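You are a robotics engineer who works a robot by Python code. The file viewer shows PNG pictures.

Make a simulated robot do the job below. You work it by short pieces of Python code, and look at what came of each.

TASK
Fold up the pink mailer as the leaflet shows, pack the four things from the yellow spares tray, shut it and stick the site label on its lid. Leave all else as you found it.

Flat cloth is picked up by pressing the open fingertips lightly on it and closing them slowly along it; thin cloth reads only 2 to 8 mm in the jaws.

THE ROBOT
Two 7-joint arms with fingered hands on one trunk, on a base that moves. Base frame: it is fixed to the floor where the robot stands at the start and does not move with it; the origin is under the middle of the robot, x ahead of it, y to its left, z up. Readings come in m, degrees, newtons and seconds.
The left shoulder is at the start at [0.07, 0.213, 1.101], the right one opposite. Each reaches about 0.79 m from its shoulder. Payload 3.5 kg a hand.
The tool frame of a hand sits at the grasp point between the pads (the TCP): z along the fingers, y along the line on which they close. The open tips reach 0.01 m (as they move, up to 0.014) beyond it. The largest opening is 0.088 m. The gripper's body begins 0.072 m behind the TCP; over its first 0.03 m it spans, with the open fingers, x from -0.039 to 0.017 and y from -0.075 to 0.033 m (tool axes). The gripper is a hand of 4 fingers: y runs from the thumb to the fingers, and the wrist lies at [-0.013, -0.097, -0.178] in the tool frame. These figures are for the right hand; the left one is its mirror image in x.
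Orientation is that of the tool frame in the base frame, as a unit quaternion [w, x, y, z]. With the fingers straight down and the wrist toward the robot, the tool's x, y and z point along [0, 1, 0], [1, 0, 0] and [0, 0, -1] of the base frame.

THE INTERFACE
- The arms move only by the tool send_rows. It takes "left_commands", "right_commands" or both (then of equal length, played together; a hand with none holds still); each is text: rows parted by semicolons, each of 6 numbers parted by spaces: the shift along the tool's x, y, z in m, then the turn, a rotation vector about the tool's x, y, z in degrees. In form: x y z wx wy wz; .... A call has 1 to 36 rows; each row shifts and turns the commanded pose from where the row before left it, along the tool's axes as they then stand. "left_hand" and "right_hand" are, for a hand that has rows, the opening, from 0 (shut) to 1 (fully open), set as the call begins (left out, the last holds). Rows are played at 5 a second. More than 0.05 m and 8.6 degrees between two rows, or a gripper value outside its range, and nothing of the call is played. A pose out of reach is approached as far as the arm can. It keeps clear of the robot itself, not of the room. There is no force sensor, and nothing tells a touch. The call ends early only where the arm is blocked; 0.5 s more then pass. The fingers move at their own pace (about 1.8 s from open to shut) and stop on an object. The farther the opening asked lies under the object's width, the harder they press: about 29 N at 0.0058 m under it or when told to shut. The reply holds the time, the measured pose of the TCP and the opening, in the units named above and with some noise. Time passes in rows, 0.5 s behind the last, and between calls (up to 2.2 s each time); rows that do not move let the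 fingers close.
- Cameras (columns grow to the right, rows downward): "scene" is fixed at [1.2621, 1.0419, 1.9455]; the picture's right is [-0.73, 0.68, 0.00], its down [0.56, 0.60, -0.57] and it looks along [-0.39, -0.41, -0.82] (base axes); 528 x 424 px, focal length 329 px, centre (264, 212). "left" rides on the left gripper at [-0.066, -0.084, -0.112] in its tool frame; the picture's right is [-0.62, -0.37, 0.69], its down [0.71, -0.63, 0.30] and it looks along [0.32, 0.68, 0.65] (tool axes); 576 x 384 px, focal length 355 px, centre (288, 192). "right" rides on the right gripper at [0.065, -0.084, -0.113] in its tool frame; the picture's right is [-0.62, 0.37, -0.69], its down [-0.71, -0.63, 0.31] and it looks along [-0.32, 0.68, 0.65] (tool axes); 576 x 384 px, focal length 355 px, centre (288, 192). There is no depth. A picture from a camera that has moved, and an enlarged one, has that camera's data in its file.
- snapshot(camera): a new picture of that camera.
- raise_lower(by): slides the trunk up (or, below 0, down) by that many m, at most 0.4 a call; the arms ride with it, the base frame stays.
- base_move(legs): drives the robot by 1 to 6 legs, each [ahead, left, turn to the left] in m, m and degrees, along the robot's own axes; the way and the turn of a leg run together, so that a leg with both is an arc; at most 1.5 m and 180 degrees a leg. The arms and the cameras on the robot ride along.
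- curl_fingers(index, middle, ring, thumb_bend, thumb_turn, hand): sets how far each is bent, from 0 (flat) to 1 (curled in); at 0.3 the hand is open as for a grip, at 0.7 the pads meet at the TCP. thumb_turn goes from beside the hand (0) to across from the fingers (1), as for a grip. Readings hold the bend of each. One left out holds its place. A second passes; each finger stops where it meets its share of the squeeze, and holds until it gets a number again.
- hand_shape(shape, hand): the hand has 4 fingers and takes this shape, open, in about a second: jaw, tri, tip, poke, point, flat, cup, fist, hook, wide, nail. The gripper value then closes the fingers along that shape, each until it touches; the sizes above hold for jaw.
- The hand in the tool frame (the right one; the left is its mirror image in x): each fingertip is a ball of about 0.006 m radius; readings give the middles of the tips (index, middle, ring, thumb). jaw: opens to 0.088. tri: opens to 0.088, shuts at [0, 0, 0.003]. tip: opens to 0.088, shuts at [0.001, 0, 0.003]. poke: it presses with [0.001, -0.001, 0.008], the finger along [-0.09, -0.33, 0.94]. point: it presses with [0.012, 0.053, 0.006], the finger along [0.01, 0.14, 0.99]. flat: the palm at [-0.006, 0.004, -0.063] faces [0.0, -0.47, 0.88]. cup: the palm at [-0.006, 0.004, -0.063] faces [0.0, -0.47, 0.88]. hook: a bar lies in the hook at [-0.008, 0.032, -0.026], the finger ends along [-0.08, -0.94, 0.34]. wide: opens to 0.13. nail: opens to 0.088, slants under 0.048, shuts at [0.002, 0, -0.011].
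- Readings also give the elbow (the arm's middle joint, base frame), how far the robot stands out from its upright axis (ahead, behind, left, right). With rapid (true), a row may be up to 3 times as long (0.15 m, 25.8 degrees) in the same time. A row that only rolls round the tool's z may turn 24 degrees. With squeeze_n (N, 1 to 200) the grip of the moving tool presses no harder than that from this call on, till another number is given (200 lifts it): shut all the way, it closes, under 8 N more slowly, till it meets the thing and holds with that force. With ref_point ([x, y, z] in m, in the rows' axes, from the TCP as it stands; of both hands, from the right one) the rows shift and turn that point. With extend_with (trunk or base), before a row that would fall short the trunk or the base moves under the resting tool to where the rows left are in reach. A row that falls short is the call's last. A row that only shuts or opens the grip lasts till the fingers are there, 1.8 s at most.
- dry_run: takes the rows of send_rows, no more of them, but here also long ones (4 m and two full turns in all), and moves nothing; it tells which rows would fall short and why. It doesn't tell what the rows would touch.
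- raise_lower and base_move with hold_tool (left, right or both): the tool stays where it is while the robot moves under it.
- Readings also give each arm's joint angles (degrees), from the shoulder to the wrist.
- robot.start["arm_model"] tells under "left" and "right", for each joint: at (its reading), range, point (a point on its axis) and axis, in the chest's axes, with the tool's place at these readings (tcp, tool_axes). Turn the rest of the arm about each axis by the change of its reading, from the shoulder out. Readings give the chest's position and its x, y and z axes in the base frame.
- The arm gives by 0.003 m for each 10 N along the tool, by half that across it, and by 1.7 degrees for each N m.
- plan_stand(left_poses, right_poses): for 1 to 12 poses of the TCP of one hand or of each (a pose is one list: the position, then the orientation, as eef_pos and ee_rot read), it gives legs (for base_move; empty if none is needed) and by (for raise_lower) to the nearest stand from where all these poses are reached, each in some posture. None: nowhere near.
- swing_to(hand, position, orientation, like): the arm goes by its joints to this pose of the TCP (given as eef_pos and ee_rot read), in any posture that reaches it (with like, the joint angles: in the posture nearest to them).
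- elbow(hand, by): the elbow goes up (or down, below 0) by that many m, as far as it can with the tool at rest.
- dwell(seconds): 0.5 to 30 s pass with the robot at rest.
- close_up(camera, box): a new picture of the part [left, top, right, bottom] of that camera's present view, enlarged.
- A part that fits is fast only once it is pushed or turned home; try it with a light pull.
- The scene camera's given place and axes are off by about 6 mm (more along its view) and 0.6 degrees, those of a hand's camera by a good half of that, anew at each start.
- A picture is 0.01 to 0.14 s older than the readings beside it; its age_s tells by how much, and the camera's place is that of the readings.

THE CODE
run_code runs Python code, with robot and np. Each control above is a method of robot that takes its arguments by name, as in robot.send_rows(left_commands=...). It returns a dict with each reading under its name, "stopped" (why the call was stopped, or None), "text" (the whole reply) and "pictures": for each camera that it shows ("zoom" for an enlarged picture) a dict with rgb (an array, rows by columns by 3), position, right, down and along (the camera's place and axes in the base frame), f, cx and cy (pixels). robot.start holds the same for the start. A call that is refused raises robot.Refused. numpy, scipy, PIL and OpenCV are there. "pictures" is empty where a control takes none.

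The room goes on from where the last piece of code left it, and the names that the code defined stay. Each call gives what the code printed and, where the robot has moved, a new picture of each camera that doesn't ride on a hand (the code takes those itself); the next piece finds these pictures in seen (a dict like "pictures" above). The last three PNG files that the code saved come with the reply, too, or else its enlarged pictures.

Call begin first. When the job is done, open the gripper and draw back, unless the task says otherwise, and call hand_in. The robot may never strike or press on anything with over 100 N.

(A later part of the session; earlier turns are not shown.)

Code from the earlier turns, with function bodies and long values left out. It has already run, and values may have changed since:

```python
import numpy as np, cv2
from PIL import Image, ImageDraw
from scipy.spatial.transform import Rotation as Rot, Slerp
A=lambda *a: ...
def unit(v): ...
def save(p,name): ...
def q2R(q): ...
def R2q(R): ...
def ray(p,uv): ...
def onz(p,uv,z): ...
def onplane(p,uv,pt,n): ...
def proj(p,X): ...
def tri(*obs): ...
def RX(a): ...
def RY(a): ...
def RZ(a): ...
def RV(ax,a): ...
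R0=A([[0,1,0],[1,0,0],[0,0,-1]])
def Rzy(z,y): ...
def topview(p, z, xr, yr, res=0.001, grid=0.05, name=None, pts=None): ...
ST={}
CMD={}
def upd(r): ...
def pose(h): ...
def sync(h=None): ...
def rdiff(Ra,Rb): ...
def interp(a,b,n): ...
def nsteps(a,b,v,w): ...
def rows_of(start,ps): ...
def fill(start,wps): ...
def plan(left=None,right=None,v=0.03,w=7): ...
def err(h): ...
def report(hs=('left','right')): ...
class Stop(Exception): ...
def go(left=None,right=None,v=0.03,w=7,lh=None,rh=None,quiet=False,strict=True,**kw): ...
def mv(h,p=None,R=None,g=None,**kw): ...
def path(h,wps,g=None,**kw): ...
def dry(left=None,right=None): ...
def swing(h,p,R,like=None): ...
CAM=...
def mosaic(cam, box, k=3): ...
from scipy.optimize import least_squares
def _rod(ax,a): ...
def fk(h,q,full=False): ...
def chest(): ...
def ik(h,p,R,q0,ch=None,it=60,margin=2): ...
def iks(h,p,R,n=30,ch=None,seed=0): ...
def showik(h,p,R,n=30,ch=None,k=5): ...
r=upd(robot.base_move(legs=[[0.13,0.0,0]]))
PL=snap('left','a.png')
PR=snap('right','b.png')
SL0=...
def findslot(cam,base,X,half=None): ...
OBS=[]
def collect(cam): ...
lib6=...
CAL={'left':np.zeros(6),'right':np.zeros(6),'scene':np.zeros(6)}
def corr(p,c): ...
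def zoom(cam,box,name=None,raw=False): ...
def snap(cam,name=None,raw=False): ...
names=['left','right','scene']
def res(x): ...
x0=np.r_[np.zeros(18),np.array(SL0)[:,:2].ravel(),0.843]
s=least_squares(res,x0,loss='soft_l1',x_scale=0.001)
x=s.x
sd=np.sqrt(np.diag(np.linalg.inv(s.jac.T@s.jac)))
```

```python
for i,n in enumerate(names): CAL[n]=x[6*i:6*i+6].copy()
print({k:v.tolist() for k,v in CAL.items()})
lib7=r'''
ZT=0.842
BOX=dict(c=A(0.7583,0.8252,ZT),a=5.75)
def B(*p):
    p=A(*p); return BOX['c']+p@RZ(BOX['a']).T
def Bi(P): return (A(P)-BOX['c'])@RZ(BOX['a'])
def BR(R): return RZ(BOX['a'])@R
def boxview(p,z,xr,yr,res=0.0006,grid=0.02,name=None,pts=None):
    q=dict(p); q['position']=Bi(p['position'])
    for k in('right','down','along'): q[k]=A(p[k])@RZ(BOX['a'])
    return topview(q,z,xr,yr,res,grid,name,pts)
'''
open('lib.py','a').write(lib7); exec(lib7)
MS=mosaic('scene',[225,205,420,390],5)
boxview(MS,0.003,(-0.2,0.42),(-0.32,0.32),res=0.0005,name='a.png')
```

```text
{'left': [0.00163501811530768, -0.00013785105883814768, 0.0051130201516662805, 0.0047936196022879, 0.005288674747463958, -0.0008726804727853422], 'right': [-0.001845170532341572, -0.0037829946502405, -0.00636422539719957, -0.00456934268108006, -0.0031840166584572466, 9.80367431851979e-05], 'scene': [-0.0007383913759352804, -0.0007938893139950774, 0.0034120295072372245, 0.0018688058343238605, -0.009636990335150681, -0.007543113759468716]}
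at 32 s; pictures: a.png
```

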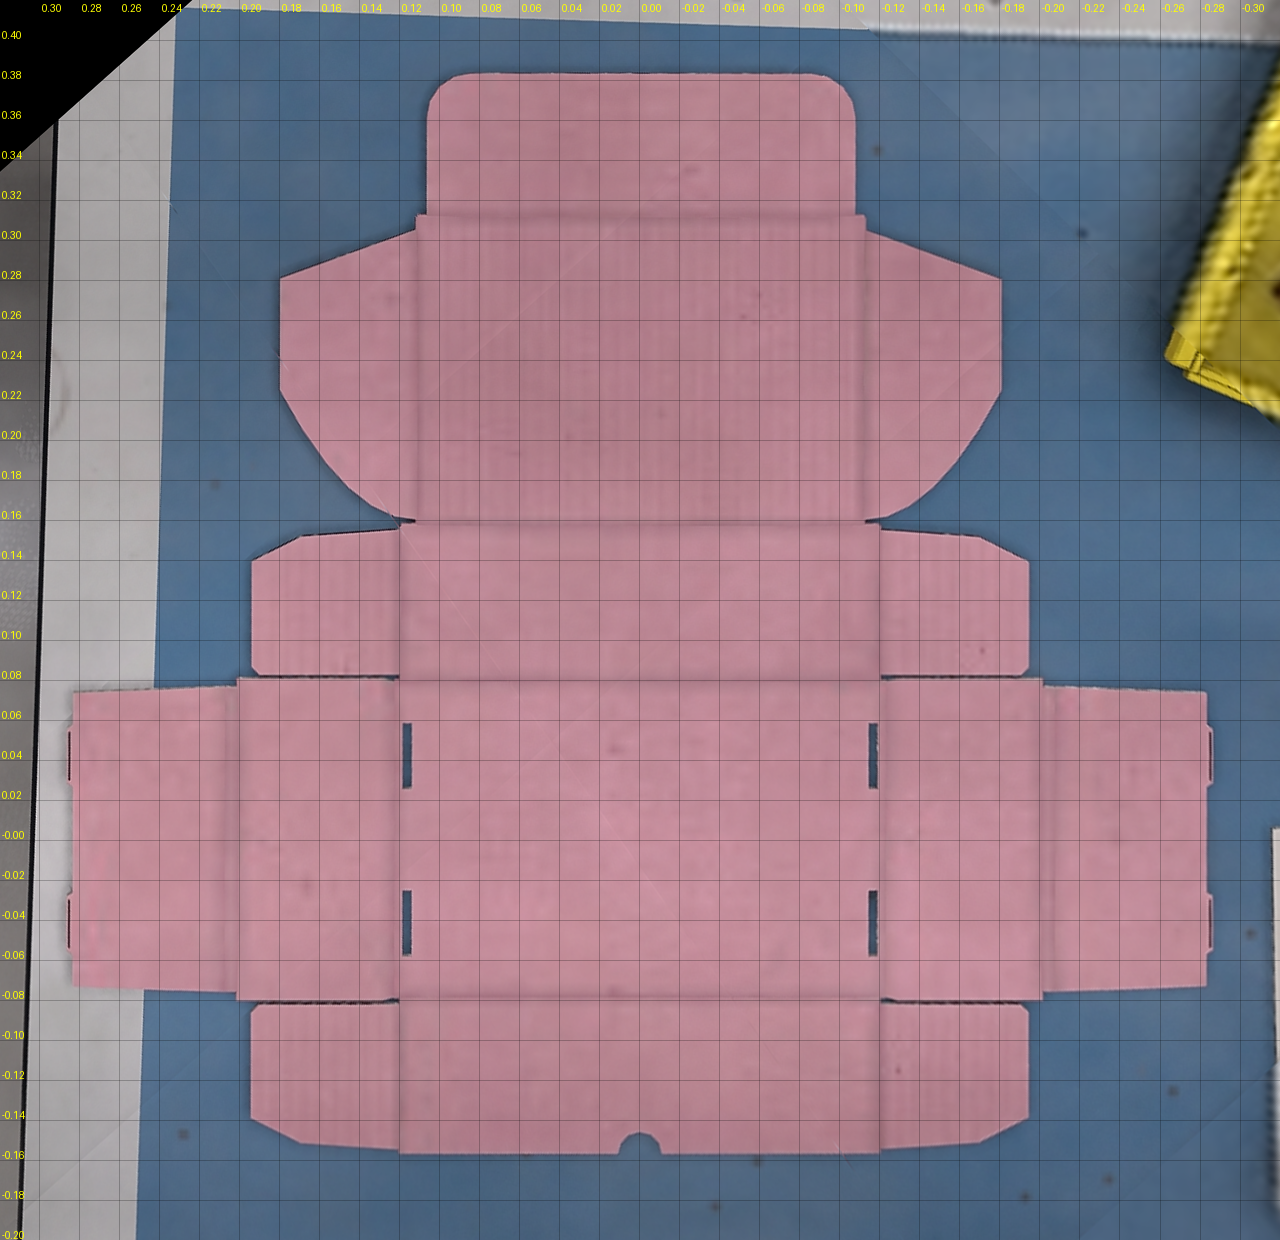

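```python
go(left=[(A(0.72,1.0,1.08),RZ(-65)@RY(-10)@R0)],right=[(A(0.66,0.76,1.12),RZ(5)@R0)])
ims=[]
def look(cam,X,size,name=None):
    base=snap(cam); H,W=base['rgb'].shape[:2]; uv=proj(base,X); d=np.dot(A(X)-base['position'],base['along'])
    w=int(np.clip(size*base['f']/d,W/6,W)); h=int(w*H/W)
    a=int(np.clip(uv[0]-w/2,0,W-w)); b=int(np.clip(uv[1]-h/2,0,H-h))
    return zoom(cam,[a,b,a+w,b+h],name)
def tile(ps,name,cols=2):
    ims=[np.asarray(p['rgb'] if isinstance(p,dict) else p).astype(np.uint8) for p in ps]
    H=max(i.shape[0] for i in ims); W=max(i.shape[1] for i in ims); rows=(len(ims)+cols-1)//cols
    o=np.zeros((H*rows,W*cols,3),np.uint8)
    for k,i in enumerate(ims): o[(k//cols)*H:(k//cols)*H+i.shape[0],(k%cols)*W:(k%cols)*W+i.shape[1]]=i
    Image.fromarray(o).save(name)
def shape(h,s): 
    r=upd(robot.hand_shape(shape=s,hand=h)); return r
def grip(h,g,**kw):
    return go(**{h:[None],h[0]+'h':g},quiet=True,**kw)
def hs(h): print(h,ST[h+'_shape'],ST[h+'_opening'],ST[h+'_bend'],ST[h+'_fingertips'])
X=pose('right')[0]+A(-0.01,0,0.04)
ims.append(look('left',X,0.24)); hs('right')
shape('right','nail'); ims.append(look('left',X,0.24)); hs('right')
for g in(0.5,0.25,0.0):
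    grip('right',g); ims.append(look('left',X,0.24)); hs('right')
shape('right','poke'); ims.append(look('left',X,0.24)); hs('right')
tile(ims,'a.png')
```

```text
left pos [0.7192 1.001  1.0808] err mm [-0.8  1.   0.8] rot [ 0.2 -0.2 -0.1] open 0.0875 J [122, 44, 44, 90, 15, -35, -91]
right pos [0.6574 0.7607 1.1193] err mm [-2.6  0.7 -0.7] rot [-0.  -0.   0.2] open 0.0879 J [141, 15, 54, 120, 55, 4, 9]
right jaw 0.0879 [0.3, 0.3, 0.3, 0.3, 0.97] [[0.0044, 0.0488, 0.0017], [-0.0088, 0.0502, 0.0032], [-0.0232, 0.0491, -0.0008], [0.0003, -0.0506, 0.0013]]
right nail 0.0877 [0.3, 0.92, 0.92, 0.33, 0.97] [[0.0013, 0.049, 0.0015], [-0.0068, -0.0033, -0.0378], [-0.0209, -0.0061, -0.0422], [0.0003, -0.0506, 0.0013]]
right nail 0.0435 [0.58, 0.93, 0.95, 0.38, 1.0] [[0.0002, 0.027, -0.0113], [-0.0071, -0.0031, -0.0388], [-0.0206, -0.0061, -0.0458], [0.0011, -0.0281, -0.0112]]
right nail 0.0221 [0.71, 0.93, 0.95, 0.5, 1.0] [[0.002, 0.0169, -0.0115], [-0.0071, -0.0031, -0.0388], [-0.0205, -0.0044, -0.0458], [0.0022, -0.0185, -0.0107]]
right nail 0.0 [0.76, 0.93, 0.95, 0.55, 1.0] [[0.004, 0.0039, -0.0104], [-0.0071, -0.0031, -0.0388], [-0.0213, -0.0056, -0.0462], [0.0025, -0.0058, -0.0102]]
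right poke 0.0 [0.7, 0.9, 0.92, 1.0, 0.91] [[0.002, 0.0017, 0.0028], [-0.0078, -0.0027, -0.0348], [-0.0208, -0.0057, -0.0416], [0.0106, 0.0009, -0.0313]]
at 42 s; pictures: scene, a.png
```

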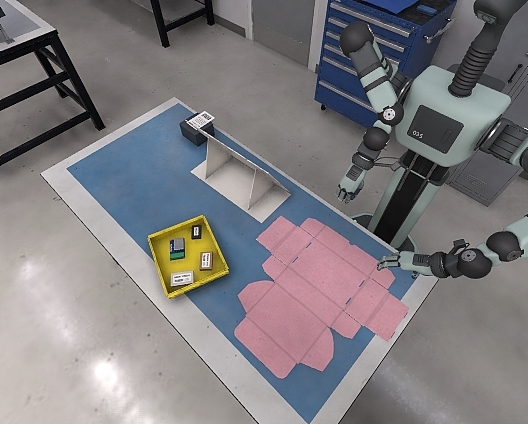

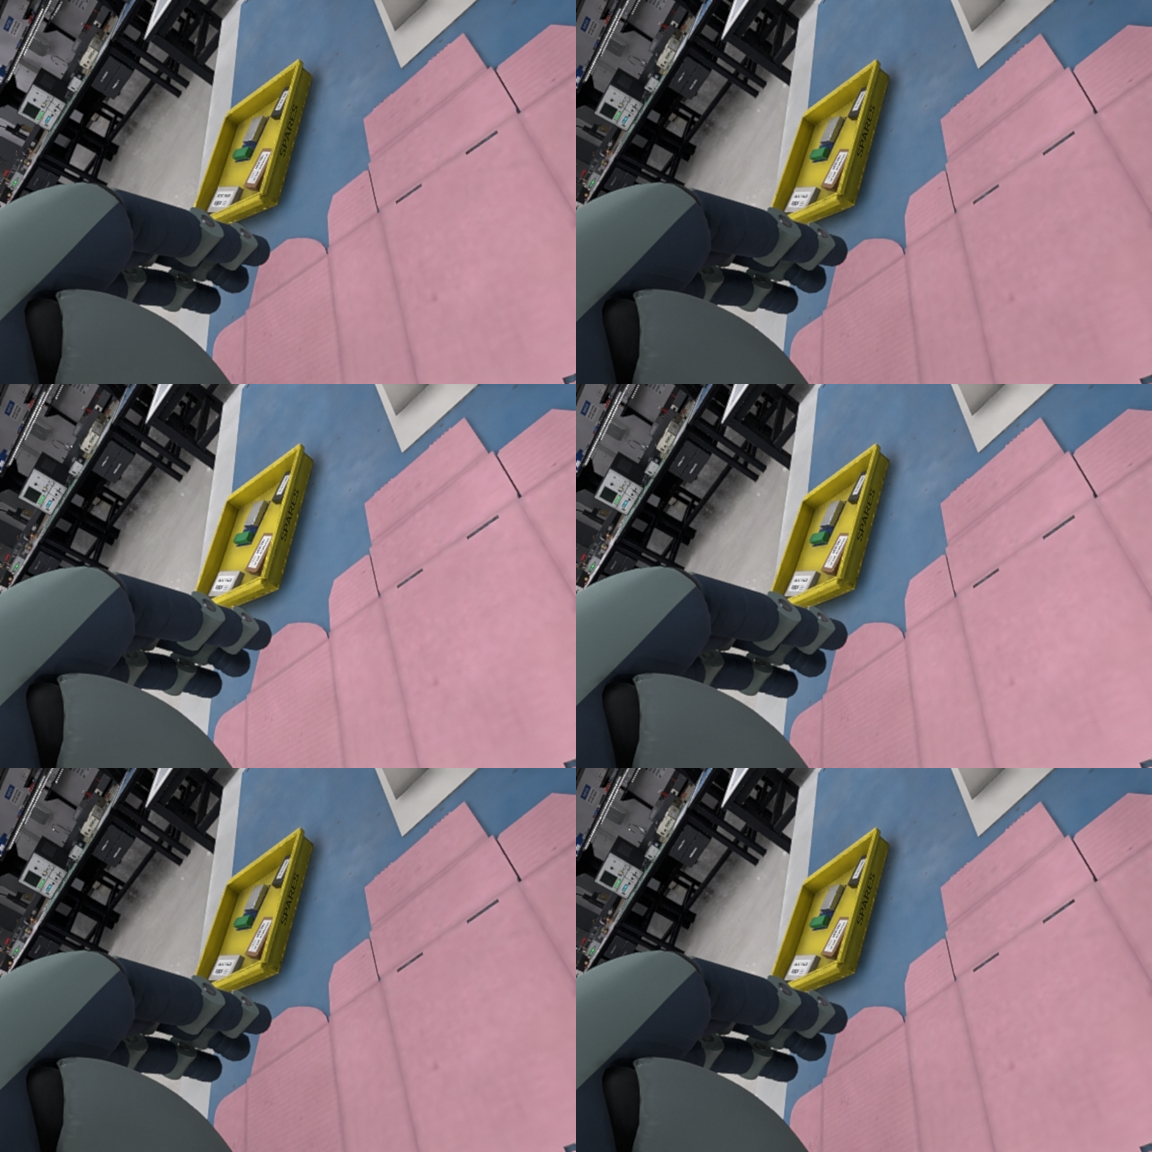

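```python
Rl=RZ(-85)@RY(-30)@R0
def campose(h,p,R):
    c=CAM[h]; return dict(position=A(p)+R@c[0],right=R@unit(c[1]),down=R@unit(c[2]),along=R@unit(c[3]),f=354.8,cx=288,cy=192)
pl=A(0.73,0.90,1.08)
print(proj(campose('left',pl,Rl),X),campose('left',pl,Rl)['position'])
dry(left=[(pl,Rl)])
go(left=[(pl,Rl)])
ims=[]
ims.append(look('left',X,0.22)); hs('right')
shape('right','jaw'); ims.append(look('left',X,0.22)); hs('right')
grip('right',0.0); ims.append(look('left',X,0.22)); hs('right')
shape('right','nail'); 
for g in(0.5,0.25,0.0):
    grip('right',g); ims.append(look('left',X,0.22)); hs('right')
tile(ims,'a.png')
```

```text
[295.9016 -25.398 ] [0.653  1.0225 1.135 ]
every row is in reach
left fingertips at the last pose, as now bent (base frame): [[0.728, 0.857, 1.104], [0.742, 0.857, 1.104], [0.755, 0.86, 1.107], [0.725, 0.944, 1.056]]
left pos [0.7306 0.9013 1.081 ] err mm [0.6 1.3 1. ] rot [ 0.2 -0.2 -0.1] open 0.0875 J [102, 36, 56, 76, -6, -51, -94]
right poke 0.0 [0.71, 0.93, 0.95, 1.0, 1.0] [[0.0023, 0.0002, 0.0026], [-0.007, -0.0033, -0.0391], [-0.0204, -0.006, -0.0464], [0.0053, -0.0022, -0.0334]]
right jaw 0.0797 [0.32, 0.36, 0.36, 0.33, 1.0] [[0.0049, 0.0473, 0.0035], [-0.0093, 0.0429, 0.004], [-0.0228, 0.0434, 0.0019], [0.0002, -0.0478, 0.0019]]
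right jaw 0.0 [0.7, 0.72, 0.71, 0.7, 1.0] [[0.0048, 0.0019, 0.003], [-0.009, 0.0006, 0.0024], [-0.0223, 0.0016, -0.0004], [-0.0001, -0.0044, 0.0023]]
right nail 0.0438 [0.57, 0.93, 0.95, 0.38, 1.0] [[0.0013, 0.0284, -0.0108], [-0.0069, -0.0032, -0.0389], [-0.0207, -0.006, -0.0461], [0.0011, -0.0281, -0.011]]
right nail 0.0211 [0.71, 0.93, 0.95, 0.5, 1.0] [[0.0024, 0.0169, -0.0101], [-0.0067, -0.002, -0.0397], [-0.0208, -0.0061, -0.0473], [0.0016, -0.0171, -0.0107]]
right nail 0.0002 [0.76, 0.93, 0.95, 0.55, 1.0] [[0.0024, 0.0045, -0.0098], [-0.0067, -0.002, -0.0397], [-0.0208, -0.0061, -0.0473], [0.0017, -0.0065, -0.0113]]
at 54 s; pictures: scene, a.png
```

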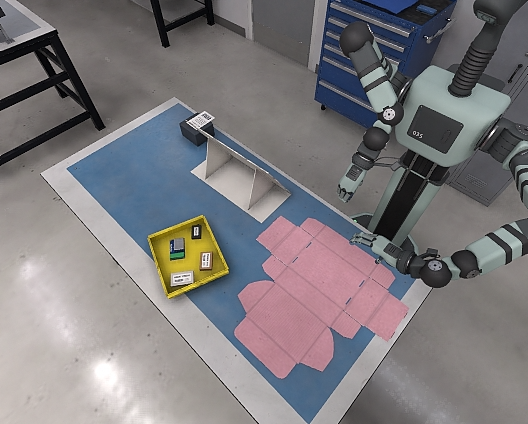

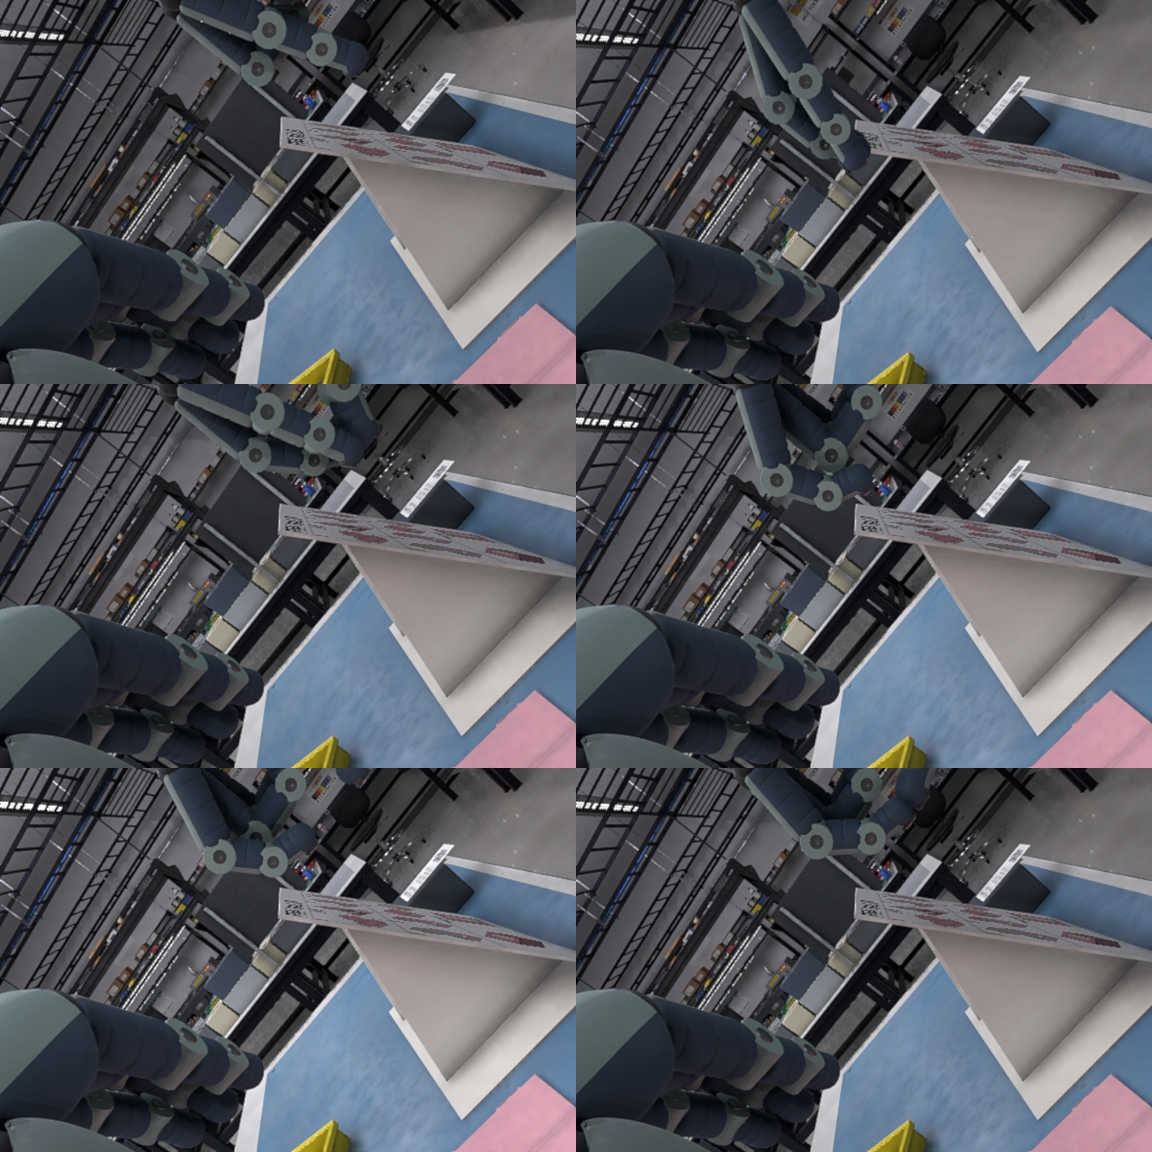

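```python
def planeview(p,o,ex,ey,xr,yr,res=0.0004,grid=0.02):
    xs=np.arange(xr[0],xr[1],res); ys=np.arange(yr[0],yr[1],res); Xg,Yg=np.meshgrid(xs,ys)
    P=A(o)+Xg[...,None]*A(ex)+Yg[...,None]*A(ey); uv=proj(p,P).astype(np.float32)
    im=Image.fromarray(cv2.remap(np.asarray(p['rgb']).astype(np.uint8),uv[...,0]-0.5,uv[...,1]-0.5,cv2.INTER_CUBIC)); d=ImageDraw.Draw(im,'RGBA')
    if grid:
        for x in np.arange(np.ceil(xr[0]/grid)*grid,xr[1],grid):
            u=(x-xr[0])/res; d.line([u,0,u,im.size[1]],fill=(255,255,0,60)); d.text((u+2,2),'%d'%round(x*1000),fill=(255,255,0,255))
        for y in np.arange(np.ceil(yr[0]/grid)*grid,yr[1],grid):
            v=(y-yr[0])/res; d.line([0,v,im.size[0],v],fill=(255,255,0,60)); d.text((2,v-11),'%d'%round(y*1000),fill=(255,255,0,255))
    return np.asarray(im)
pl=A(0.72,0.96,1.10); Rl=RZ(-90)@RY(-30)@R0
pr=A(0.69,0.74,1.06)
print(proj(campose('left',pl,Rl),[pr,pr+A(0,0,0.1),pr+A(-0.1,0,0.17),pr+A(0.06,0,0)]),campose('left',pl,Rl)['position'])
go(left=[(pl,Rl)]); go(right=[(pr,None)])
def side():
    p=mosaic('left',[192,0,576,256],3); o,R=pose('right'); hs('right')
    im=planeview(p,o,R[:,1],R[:,2],(-0.13,0.11),(-0.17,0.03),res=0.0005)
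    return np.clip(255*(im/255.)**0.65,0,255)
ims=[side()]
grip('right',0.45); ims.append(side())
shape('right','jaw'); grip('right',1); ims.append(side())
grip('right',0.0); ims.append(side())
shape('right','poke'); ims.append(side())
shape('right','point'); ims.append(side())
shape('right','flat'); ims.append(side())
shape('right','hook'); ims.append(side())
shape('right','fist'); ims.append(side())
tile(ims,'a.png',3)
```

```text
[[348.8611 133.7533]
 [269.0503  67.9587]
 [274.9005 -92.9469]
 [310.2762 177.4769]] [0.654  1.0887 1.155 ]
left pos [0.7183 0.9621 1.1016] err mm [-1.7  2.1  1.6] rot [-0.  -0.1  0.3] open 0.0875 J [105, 41, 54, 71, -8, -65, -95]
right pos [0.6879 0.7406 1.0598] err mm [-2.1  0.6 -0.2] rot [-0.  -0.   0.2] open 0.0002 J [132, 16, 47, 117, 49, 13, 4]
right nail 0.0002 [0.76, 1.0, 1.0, 0.55, 1.0] [[0.0037, 0.0028, -0.011], [-0.0077, -0.0017, -0.0487], [-0.0218, -0.0037, -0.0552], [0.0018, -0.0053, -0.0119]]
right nail 0.0386 [0.61, 0.93, 0.95, 0.4, 1.0] [[0.0008, 0.0251, -0.012], [-0.0067, -0.0021, -0.04], [-0.0206, -0.0062, -0.0473], [0.0005, -0.0262, -0.0111]]
right jaw 0.0813 [0.3, 0.3, 0.3, 0.34, 0.97] [[0.0061, 0.0502, 0.0019], [-0.0083, 0.0501, 0.0033], [-0.0235, 0.0505, 0.0002], [0.0, -0.0508, 0.0006]]
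right jaw 0.0 [0.7, 0.71, 0.71, 0.7, 1.0] [[0.0054, 0.0017, 0.004], [-0.009, 0.0007, 0.0031], [-0.0227, 0.0029, 0.0007], [0.0003, -0.0043, 0.0022]]
right poke 0.0 [0.67, 0.9, 0.92, 1.0, 0.94] [[0.0011, 0.0037, 0.0037], [-0.0079, -0.0036, -0.0345], [-0.0206, -0.0057, -0.042], [0.0085, 0.0002, -0.0331]]
right point 0.0 [0.28, 0.98, 0.96, 1.0, 0.67] [[0.0116, 0.0506, 0.0017], [-0.0082, -0.0061, -0.0459], [-0.0214, -0.0086, -0.0475], [0.0163, 0.0291, -0.0231]]
right flat 0.0 [0.02, 0.07, 0.09, 0.33, 0.1] [[0.011, 0.0778, -0.0175], [-0.0089, 0.0806, -0.0097], [-0.0272, 0.0742, -0.0133], [0.0363, 0.0475, -0.0399]]
right hook 0.0401 [0.55, 0.48, 0.54, 0.35, 0.14] [[0.0069, 0.0297, -0.012], [-0.0086, 0.0348, -0.0069], [-0.0238, 0.0282, -0.0118], [0.0407, 0.0412, -0.0361]]
right fist 0.0 [0.97, 0.98, 0.97, 0.88, 0.63] [[0.0051, -0.0048, -0.0455], [-0.0079, -0.0059, -0.0447], [-0.0211, -0.0091, -0.0477], [0.0177, 0.0176, -0.016]]
at 71 s; pictures: scene, a.png
```

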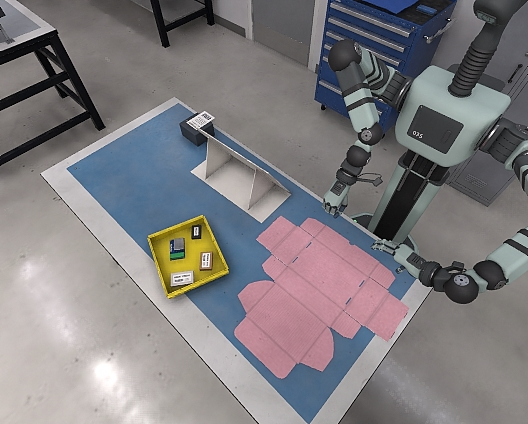

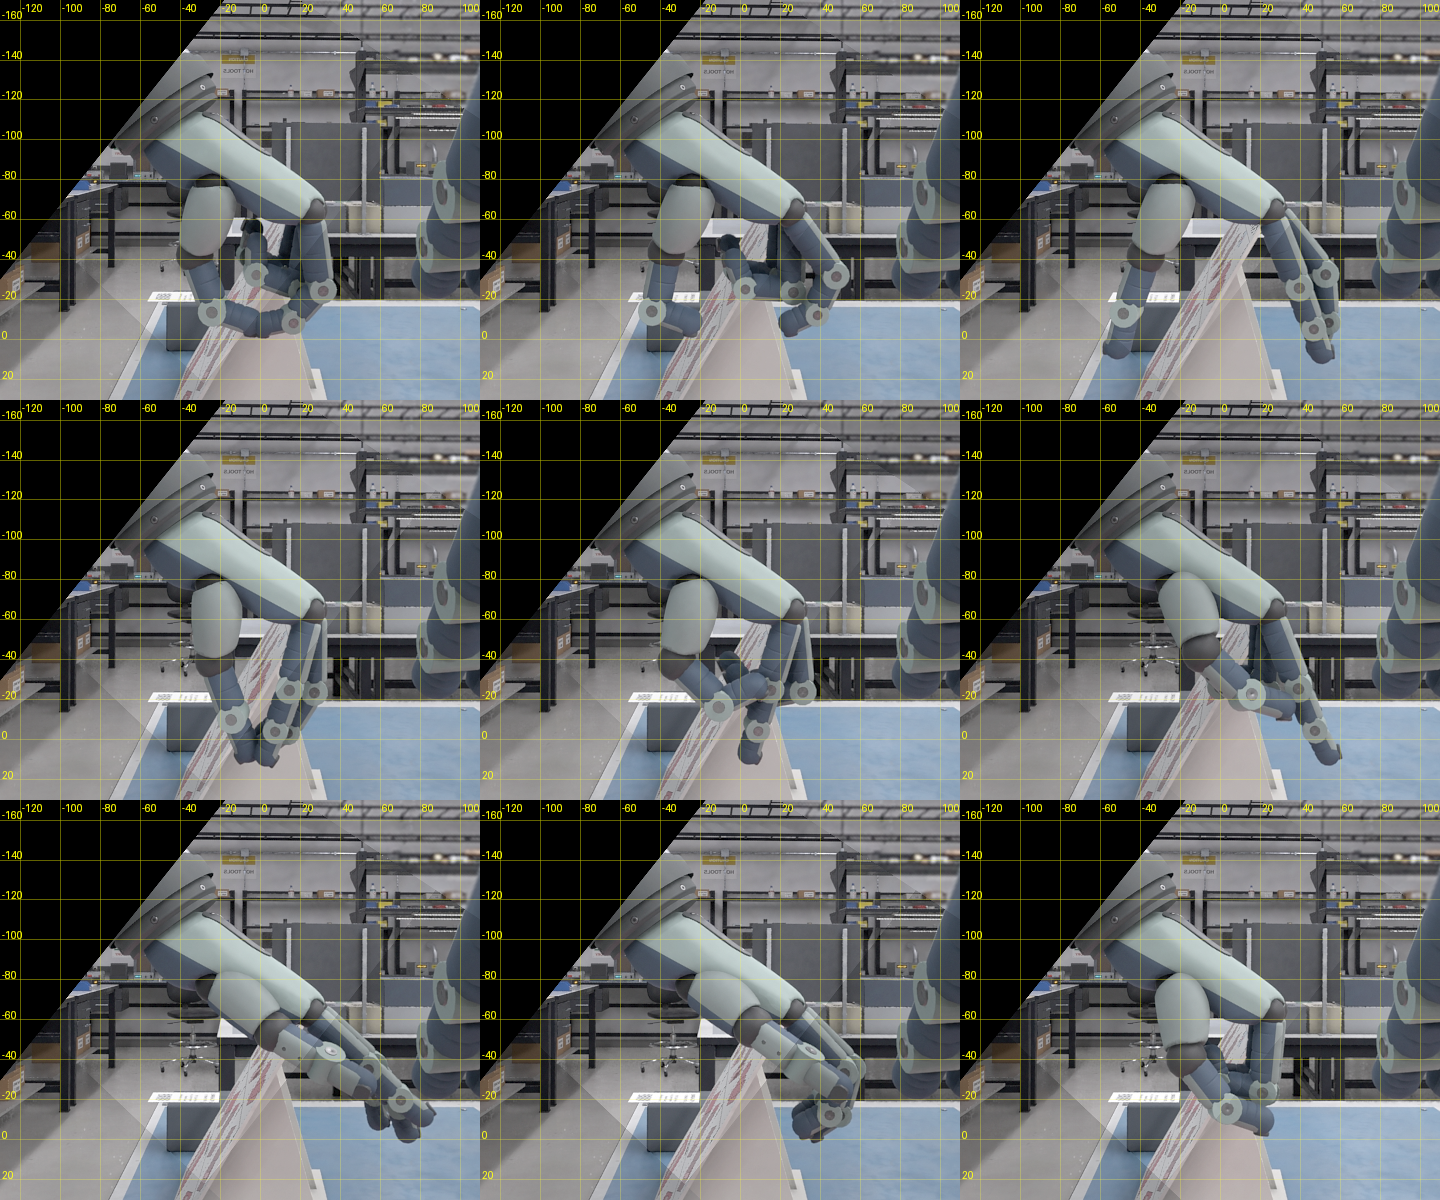

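```python
shape('right','nail'); grip('right',0.5); hs('right')
o,R=pose('right')
ims=[]
for g in (0.5,0.3):
    grip('right',g); hs('right'); o,R=pose('right')
    p=look('left',o+R@A(0,0,-0.01),0.13)
    im=planeview(p,o,R[:,1],R[:,2],(-0.06,0.06),(-0.045,0.015),res=0.0001,grid=0.01)
    ims.append(np.clip(255*(im/255.)**0.6,0,255))
tile(ims,'a.png',1)
```

```text
right nail 0.0439 [0.57, 0.93, 0.95, 0.38, 1.0] [[-0.0007, 0.0273, -0.0108], [-0.0077, -0.0027, -0.0391], [-0.0212, -0.0054, -0.046], [0.0014, -0.0281, -0.0118]]
right nail 0.0439 [0.57, 0.93, 0.95, 0.38, 1.0] [[-0.0007, 0.0273, -0.0108], [-0.0077, -0.0027, -0.0391], [-0.0212, -0.0054, -0.046], [0.0012, -0.0287, -0.0113]]
right nail 0.0258 [0.7, 0.93, 0.95, 0.5, 1.0] [[0.0013, 0.0178, -0.0109], [-0.0077, -0.0027, -0.0391], [-0.0204, -0.0063, -0.0467], [0.0012, -0.0194, -0.0119]]
at 76 s; pictures: scene, a.png
```

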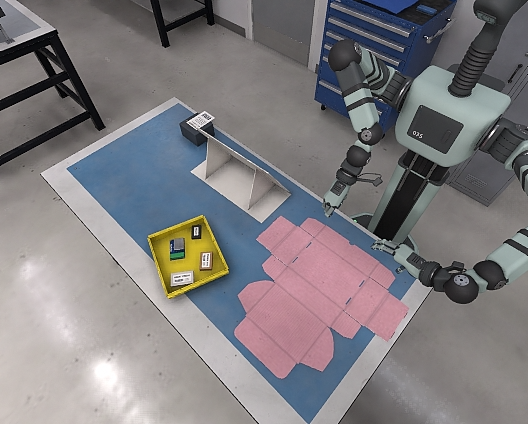

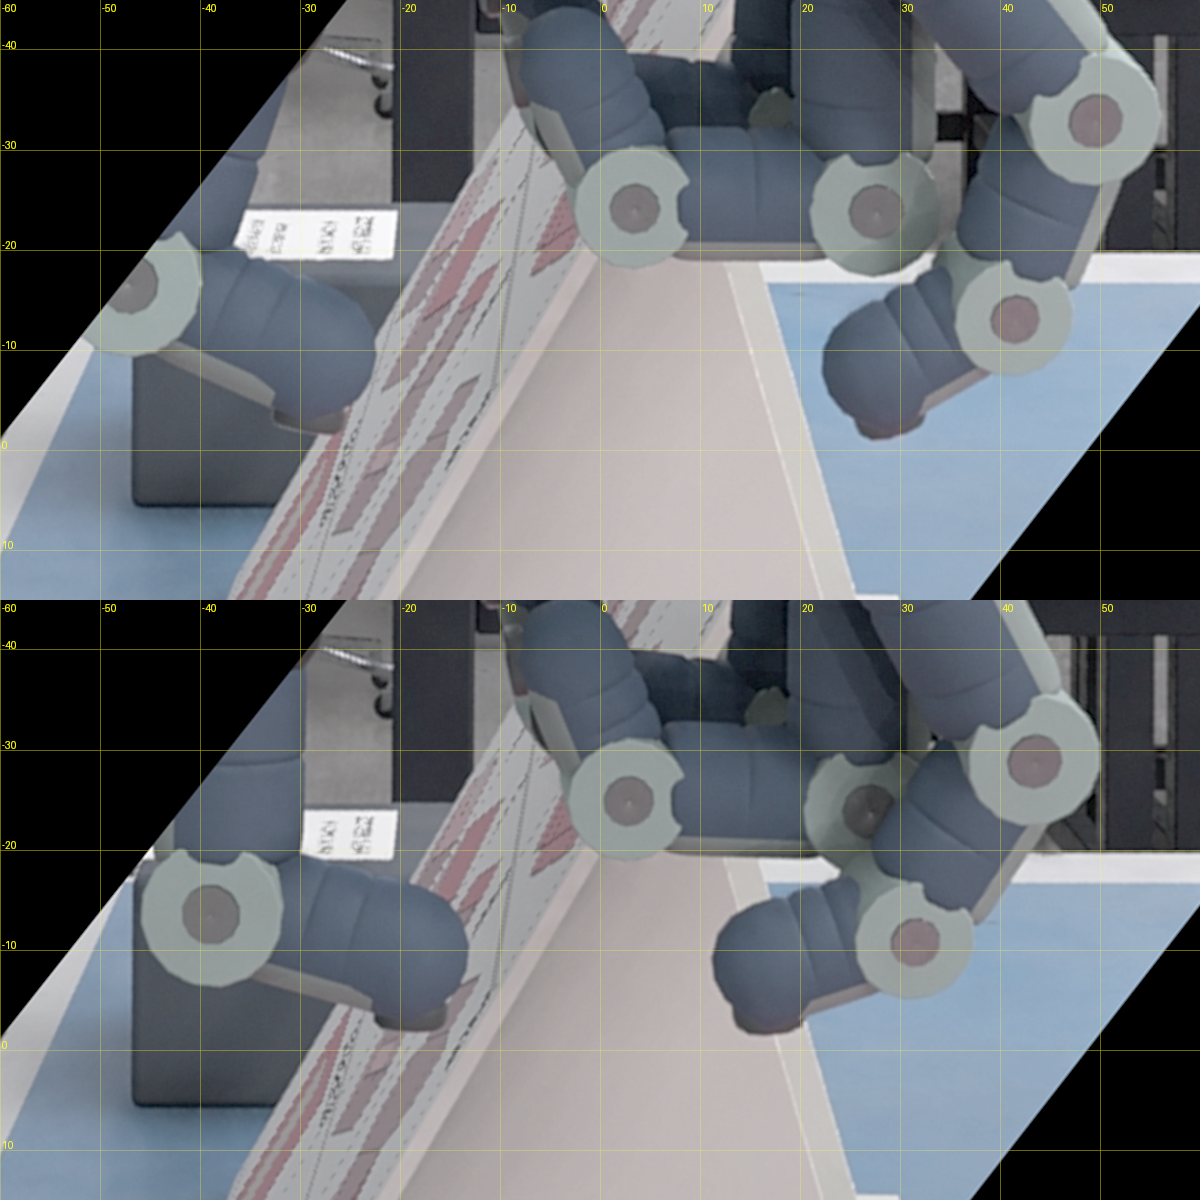

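```python
lib8=r'''
def planeview(p,o,ex,ey,xr,yr,res=0.0004,grid=0.02):
    xs=np.arange(xr[0],xr[1],res); ys=np.arange(yr[0],yr[1],res); Xg,Yg=np.meshgrid(xs,ys)
    P=A(o)+Xg[...,None]*A(ex)+Yg[...,None]*A(ey); uv=proj(p,P).astype(np.float32)
    im=Image.fromarray(cv2.remap(np.asarray(p['rgb']).astype(np.uint8),uv[...,0]-0.5,uv[...,1]-0.5,cv2.INTER_CUBIC)); d=ImageDraw.Draw(im,'RGBA')
    if grid:
        for x in np.arange(np.ceil(xr[0]/grid)*grid,xr[1],grid):
            u=(x-xr[0])/res; d.line([u,0,u,im.size[1]],fill=(255,255,0,60)); d.text((u+2,2),'%d'%round(x*1000),fill=(255,255,0,255))
        for y in np.arange(np.ceil(yr[0]/grid)*grid,yr[1],grid):
            v=(y-yr[0])/res; d.line([0,v,im.size[0],v],fill=(255,255,0,60)); d.text((2,v-11),'%d'%round(y*1000),fill=(255,255,0,255))
    return np.asarray(im)
def meas(n=3):
    rs=[upd(robot.dwell(seconds=0.5)) for i in range(n)]
    for h in('left','right'):
        ST[h+'_eef_pos']=np.mean([r[h+'_eef_pos'] for r in rs],0)
        ST[h+'_ee_rot']=R2q(Rot.from_matrix([q2R(r[h+'_ee_rot']) for r in rs]).mean().as_matrix())
        ST[h+'_fingertips']=np.mean([r[h+'_fingertips'] for r in rs],0)
def tips(h):
    p,R=pose(h); return p+A(ST[h+'_fingertips'])@R.T
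def btips(h): return np.round(Bi(tips(h))*1000,1)
def fix(*hs_):
    # free air only: take the measured pose as the commanded one, and go to the wanted pose again
    want={h:CMD[h] for h in hs_}; meas(2)
    for h in hs_: sync(h)
    go(**{h:[want[h]] for h in hs_},quiet=True)
def st(*hs_):
    for h in hs_ or ('left','right'):
        e=err(h); print(h,'B',np.round(Bi(pose(h)[0])*1000,1),'err',np.round(e[0]@RZ(BOX['a'])*1000,1),'rot',np.round(e[1],1),'op',ST[h+'_opening'],'tips',btips(h).tolist(),'J',np.round(ST[h+'_joint angles']).astype(int).tolist())
def HR(yaw=0,pit=0,rol=0):
    # yaw about the box's z; pit<0 swings the fingers forward; rol about the hand's heading
    return RZ(BOX['a']+yaw)@RY(pit)@RX(rol)@R0
def tile(ps,name,cols=2):
    ims=[np.asarray(p['rgb'] if isinstance(p,dict) else p).astype(np.uint8) for p in ps]
    H=max(i.shape[0] for i in ims); W=max(i.shape[1] for i in ims); rows=(len(ims)+cols-1)//cols
    o=np.zeros((H*rows,W*cols,3),np.uint8)
    for k,i in enumerate(ims): o[(k//cols)*H:(k//cols)*H+i.shape[0],(k%cols)*W:(k%cols)*W+i.shape[1]]=i
    Image.fromarray(o).save(name)
def look(cam,X,size,name=None):
    base=snap(cam); H,W=base['rgb'].shape[:2]; uv=proj(base,X); d=np.dot(A(X)-base['position'],base['along'])
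    w=int(np.clip(size*base['f']/d,W/6,W)); h=int(w*H/W)
    a=int(np.clip(uv[0]-w/2,0,W-w)); b=int(np.clip(uv[1]-h/2,0,H-h))
    return zoom(cam,[a,b,a+w,b+h],name)
def shape(h,s): return upd(robot.hand_shape(shape=s,hand=h))
def grip(h,g,**kw): return go(**{h:[None],h[0]+'h':g},quiet=True,**kw)
def curl(h,**kw): return upd(robot.curl_fingers(hand=h,**kw))
def hs(h): print(h,ST[h+'_shape'],ST[h+'_opening'],ST[h+'_bend'],np.round(A(ST[h+'_fingertips'])*1000,1).tolist())
def campose(h,p,R):
    c=CAM[h]; return dict(position=A(p)+R@c[0],right=R@unit(c[1]),down=R@unit(c[2]),along=R@unit(c[3]),f=354.8,cx=288,cy=192)
'''
open('lib.py','a').write(lib8); exec(lib8)
go(right=[(B(-0.17,-0.09,0.12),HR(10))],left=[(B(0.03,0.10,0.2),HR(-70))])
mv('left',B(0.03,0.065,0.03),HR(-70),g=0.35); fix('left'); meas(); st('left')
for z in (0.018,0.015,0.013,0.011,0.009,0.007):
    mv('left',B(0.03,0.065,z),v=0.005,quiet=True); meas(2); print(z,end=' '); st('left')
```

```text
left pos [0.7751 0.9283 1.043 ] err mm [-3.   0.6  1. ] rot [ 0.3 -0.4 -0.1] open 0.0875 J [113, 21, 44, 71, 16, -36, -83]
right pos [0.5952 0.7186 0.9629] err mm [-3.  -0.   0.9] rot [ 0.1 -0.1  0. ] open 0.0262 J [120, 18, 40, 135, 43, 40, 1]
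left pos [0.7813 0.8935 0.875 ] err mm [-0.3  0.6  3. ] rot [ 0.3 -0.4 -0.1] open 0.0307 J [89, 11, 41, 54, 5, -29, -85]
left B [29.6 65.9 31.1] err [-0.4  0.9  1.1] rot [-0.1  0.1  0.1] op 0.0307 tips [[31.7, 44.1, 26.3], [45.4, 48.5, 28.0], [58.3, 53.6, 31.4], [21.8, 87.1, 28.9]] J [89, 10, 41, 53, 5, -30, -85]
0.018 left B [29.5 66.3 17.2] err [-0.5  1.3 -0.9] rot [-0.1  0.1  0.1] op 0.0307 tips [[31.7, 44.5, 12.4], [45.4, 48.9, 14.0], [58.3, 53.9, 17.4], [21.8, 87.4, 14.9]] J [86, 10, 41, 50, 4, -30, -85]
0.015 left B [30.9 66.7 14.1] err [ 0.9  1.7 -0.9] rot [-0.1  0.1  0.1] op 0.0307 tips [[33.1, 44.9, 9.4], [46.8, 49.3, 11.0], [59.7, 54.4, 14.4], [23.2, 87.9, 11.9]] J [86, 9, 41, 49, 4, -30, -85]
0.013 left B [29.2 65.6 11.6] err [-0.8  0.6 -1.4] rot [-0.1  0.1  0.1] op 0.0307 tips [[31.3, 43.8, 6.8], [45.0, 48.2, 8.5], [57.9, 53.2, 11.9], [21.4, 86.7, 9.4]] J [85, 9, 41, 48, 4, -30, -85]
0.011 left B [30.5 65.7 11.6] err [0.5 0.7 0.6] rot [-0.2  0.1  0.1] op 0.0313 tips [[32.6, 44.8, 9.3], [46.4, 48.3, 8.5], [59.2, 53.3, 11.9], [22.8, 86.8, 9.3]] J [85, 9, 41, 48, 4, -31, -85]
0.009 left B [30.6 65.8 11.5] err [0.6 0.8 2.5] rot [-0.2  0.1  0.2] op 0.0319 tips [[33.5, 44.8, 8.5], [46.6, 49.5, 7.7], [59.4, 53.5, 11.7], [22.9, 86.2, 9.6]] J [85, 9, 41, 47, 3, -31, -85]
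0.007 left B [30.8 65.6 11.7] err [0.8 0.6 4.7] rot [0.1 0.1 0.3] op 0.0305 tips [[33.7, 44.6, 8.7], [46.8, 49.4, 7.8], [59.6, 53.3, 11.9], [23.6, 86.4, 8.8]] J [85, 8, 41, 47, 4, -31, -85]
at 93 s; pictures: scene
```

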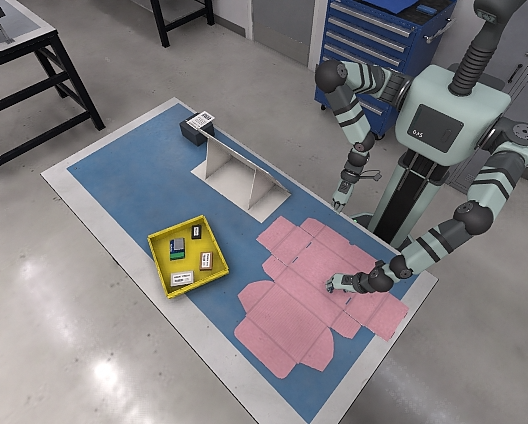

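```python
mv('left',B(0.03,0.065,0.009),v=0.005,quiet=True)
grip('right',0.5); meas(2); hs('right')
def at(h,pt,off,R): return (B(pt)-R@A(off),R)
TH=A(ST['right_fingertips'])[3]
Rn=HR(0,-8)
go(right=[at('right',(-0.169,-0.05,0.03),TH,Rn)]); fix('right'); meas(); st('right')
for z in (0.014,0.011,0.009,0.0075,0.006):
    go(right=[at('right',(-0.169,-0.05,z),TH,Rn)],v=0.005,quiet=True); meas(2); print(z,end=' '); st('right')
look('right',B(-0.16,-0.05,0.0),0.08,'a.png'); snap('right','b.png')
```

```text
right nail 0.0433 [0.58, 0.93, 0.95, 0.38, 1.0] [[-0.1, 28.0, -11.7], [-7.7, -2.7, -39.1], [-20.8, -6.3, -46.1], [0.2, -28.9, -11.0]]
right pos [0.6236 0.7621 0.8667] err mm [-1.6  0.8  1.6] rot [ 0.1 -0.1  0.3] open 0.0436 J [99, -1, 39, 114, 56, 53, 24]
right B [-138.9  -50.4   23.2] err [-0.1 -0.2  0. ] rot [ 0.1  0.  -0.1] op 0.0436 tips [[-112.8, -50.6, 38.6], [-147.0, -58.1, 61.5], [-151.6, -71.2, 67.9], [-169.1, -50.1, 30.1]] J [98, 0, 39, 114, 56, 53, 24]
0.014 right B [-139.   -51.2    5.5] err [-0.1 -1.  -1.7] rot [ 0.1  0.  -0.1] op 0.0436 tips [[-112.9, -51.4, 20.9], [-147.1, -58.9, 43.8], [-151.7, -72.0, 50.2], [-169.1, -50.9, 12.3]] J [96, -1, 37, 111, 54, 54, 22]
0.011 right B [-139.1  -50.1    3.6] err [-0.3  0.1 -0.6] rot [ 0.1  0.  -0.1] op 0.0436 tips [[-113.0, -50.3, 19.0], [-147.2, -57.8, 41.9], [-151.8, -70.9, 48.3], [-169.3, -49.8, 10.4]] J [96, -1, 37, 111, 53, 55, 22]
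0.009 right B [-139.3  -49.8    1.6] err [-0.4  0.4 -0.6] rot [ 0.1  0.  -0.1] op 0.0436 tips [[-113.2, -50.0, 17.0], [-147.4, -57.5, 39.9], [-152.0, -70.6, 46.3], [-169.4, -49.5, 8.4]] J [95, -1, 37, 111, 53, 55, 22]
0.0075 right B [-139.4  -49.8   -0.1] err [-0.6  0.4 -0.7] rot [ 0.1  0.  -0.1] op 0.0436 tips [[-113.3, -50.0, 15.4], [-147.5, -57.5, 38.2], [-152.1, -70.6, 44.6], [-169.6, -49.5, 6.8]] J [95, -1, 36, 110, 52, 55, 22]
0.006 right B [-139.8  -52.    -1.8] err [-1.  -1.8 -0.9] rot [ 0.1  0.  -0.1] op 0.0436 tips [[-113.7, -52.2, 13.7], [-147.9, -59.7, 36.5], [-152.5, -72.8, 42.9], [-170.0, -51.7, 5.1]] J [95, -2, 36, 110, 52, 55, 22]
at 109 s; pictures: scene, a.png, b.png
```

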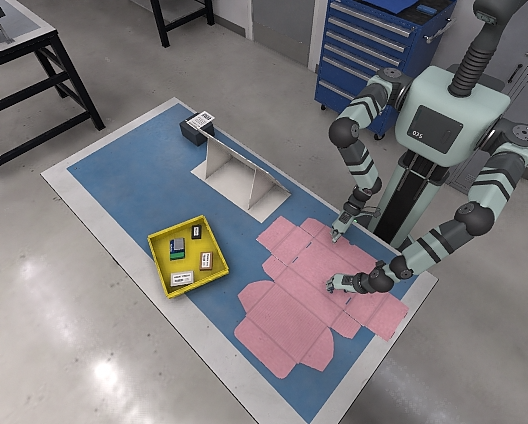

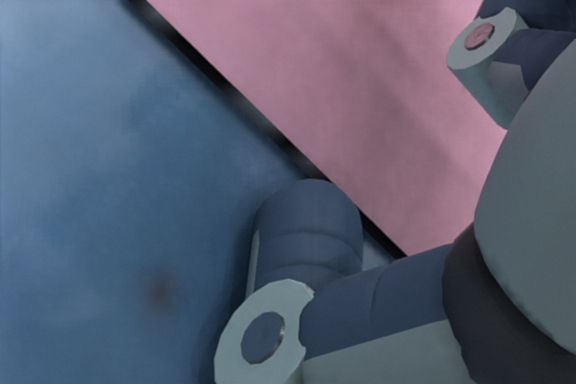

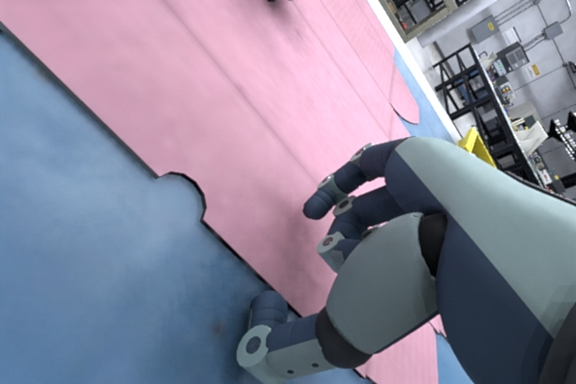

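```python
for z in (0.005,0.004,0.003):
    go(right=[at('right',(-0.169,-0.05,z),TH,Rn)],v=0.005,quiet=True); meas(2); print(z,end=' '); st('right'); hs('right')
look('right',B(-0.16,-0.05,0.0),0.08,'a.png')
```

```text
0.005 right B [-138.8  -50.    -3. ] err [ 0.   0.2 -1.1] rot [ 0.1  0.  -0.1] op 0.0436 tips [[-112.7, -50.2, 12.5], [-146.9, -57.8, 35.3], [-151.5, -70.9, 41.7], [-169.0, -49.8, 3.9]] J [95, -2, 36, 110, 52, 55, 21]
right nail 0.0436 [0.58, 0.93, 0.95, 0.38, 1.0] [[-0.1, 28.0, -11.7], [-7.7, -2.7, -39.1], [-20.8, -6.3, -46.1], [0.2, -28.9, -11.0]]
0.004 right B [-138.7  -49.9   -3. ] err [ 0.1  0.3 -0.2] rot [ 0.1  0.  -0.1] op 0.044 tips [[-112.6, -50.1, 12.4], [-146.9, -57.6, 35.3], [-151.5, -70.7, 41.7], [-168.9, -49.6, 3.8]] J [95, -2, 36, 110, 52, 55, 21]
right nail 0.044 [0.58, 0.93, 0.95, 0.38, 1.0] [[-0.1, 28.0, -11.7], [-7.7, -2.7, -39.1], [-20.8, -6.3, -46.1], [0.2, -28.9, -11.0]]
0.003 right B [-138.2  -49.4   -3.2] err [0.6 0.8 0.7] rot [ 0.1  0.  -0.1] op 0.044 tips [[-112.1, -49.6, 12.3], [-146.4, -57.1, 35.1], [-150.9, -70.2, 41.5], [-168.4, -49.1, 3.7]] J [95, -2, 36, 110, 52, 55, 21]
right nail 0.044 [0.58, 0.93, 0.95, 0.38, 1.0] [[-0.1, 28.0, -11.7], [-7.7, -2.7, -39.1], [-20.8, -6.3, -46.1], [0.2, -28.9, -11.0]]
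at 113 s; pictures: scene, a.png
```

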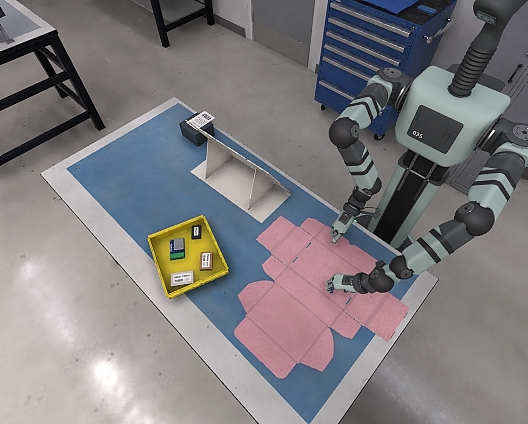

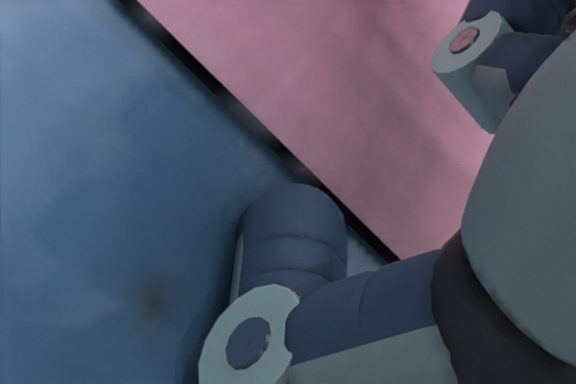

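```python
ims=[]
for x in (-0.164,-0.161,-0.158,-0.155):
    go(right=[at('right',(x,-0.05,0.0037),TH,Rn)],v=0.003,quiet=True); meas(2); print(x,end=' '); st('right')
    ims.append(look('right',B(-0.16,-0.05,0.0),0.08))
tile(ims,'a.png'); st('left')
```

```text
-0.164 right B [-135.3  -49.8   -3.2] err [-1.5  0.4 -0. ] rot [ 0.1  0.  -0.1] op 0.0436 tips [[-109.2, -50.0, 12.3], [-143.4, -57.6, 35.1], [-148.0, -70.7, 41.5], [-164.8, -49.1, 4.3]] J [95, -2, 36, 109, 51, 54, 20]
-0.161 right B [-130.9  -50.5   -2.5] err [-0.  -0.3  0.7] rot [ 0.1  0.  -0.1] op 0.044 tips [[-104.8, -50.7, 13.0], [-139.0, -58.3, 35.8], [-143.5, -71.4, 42.2], [-161.1, -50.5, 4.5]] J [95, -2, 36, 109, 50, 54, 19]
-0.158 right B [-130.1  -49.8   -2.8] err [-2.3  0.4  0.3] rot [ 0.2  0.1 -0.1] op 0.0441 tips [[-104.0, -49.9, 12.6], [-138.2, -57.6, 35.5], [-142.7, -70.7, 41.9], [-160.4, -49.9, 4.5]] J [96, -2, 35, 108, 49, 53, 18]
-0.155 right B [-126.5  -50.1   -2.7] err [-1.7  0.1  0.4] rot [-0.   0.1  0. ] op 0.0437 tips [[-100.4, -50.2, 12.7], [-134.5, -57.8, 35.6], [-139.1, -70.9, 42.0], [-156.3, -50.1, 4.9]] J [96, -1, 35, 108, 47, 53, 17]
left B [31.9 66.8 12.2] err [1.9 1.8 3.2] rot [-0.3 -0.1  0.2] op 0.0319 tips [[34.5, 45.1, 8.7], [47.3, 50.3, 8.9], [60.6, 54.5, 12.6], [24.2, 87.8, 9.6]] J [85, 9, 41, 48, 4, -31, -85]
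at 120 s; pictures: scene, a.png
```

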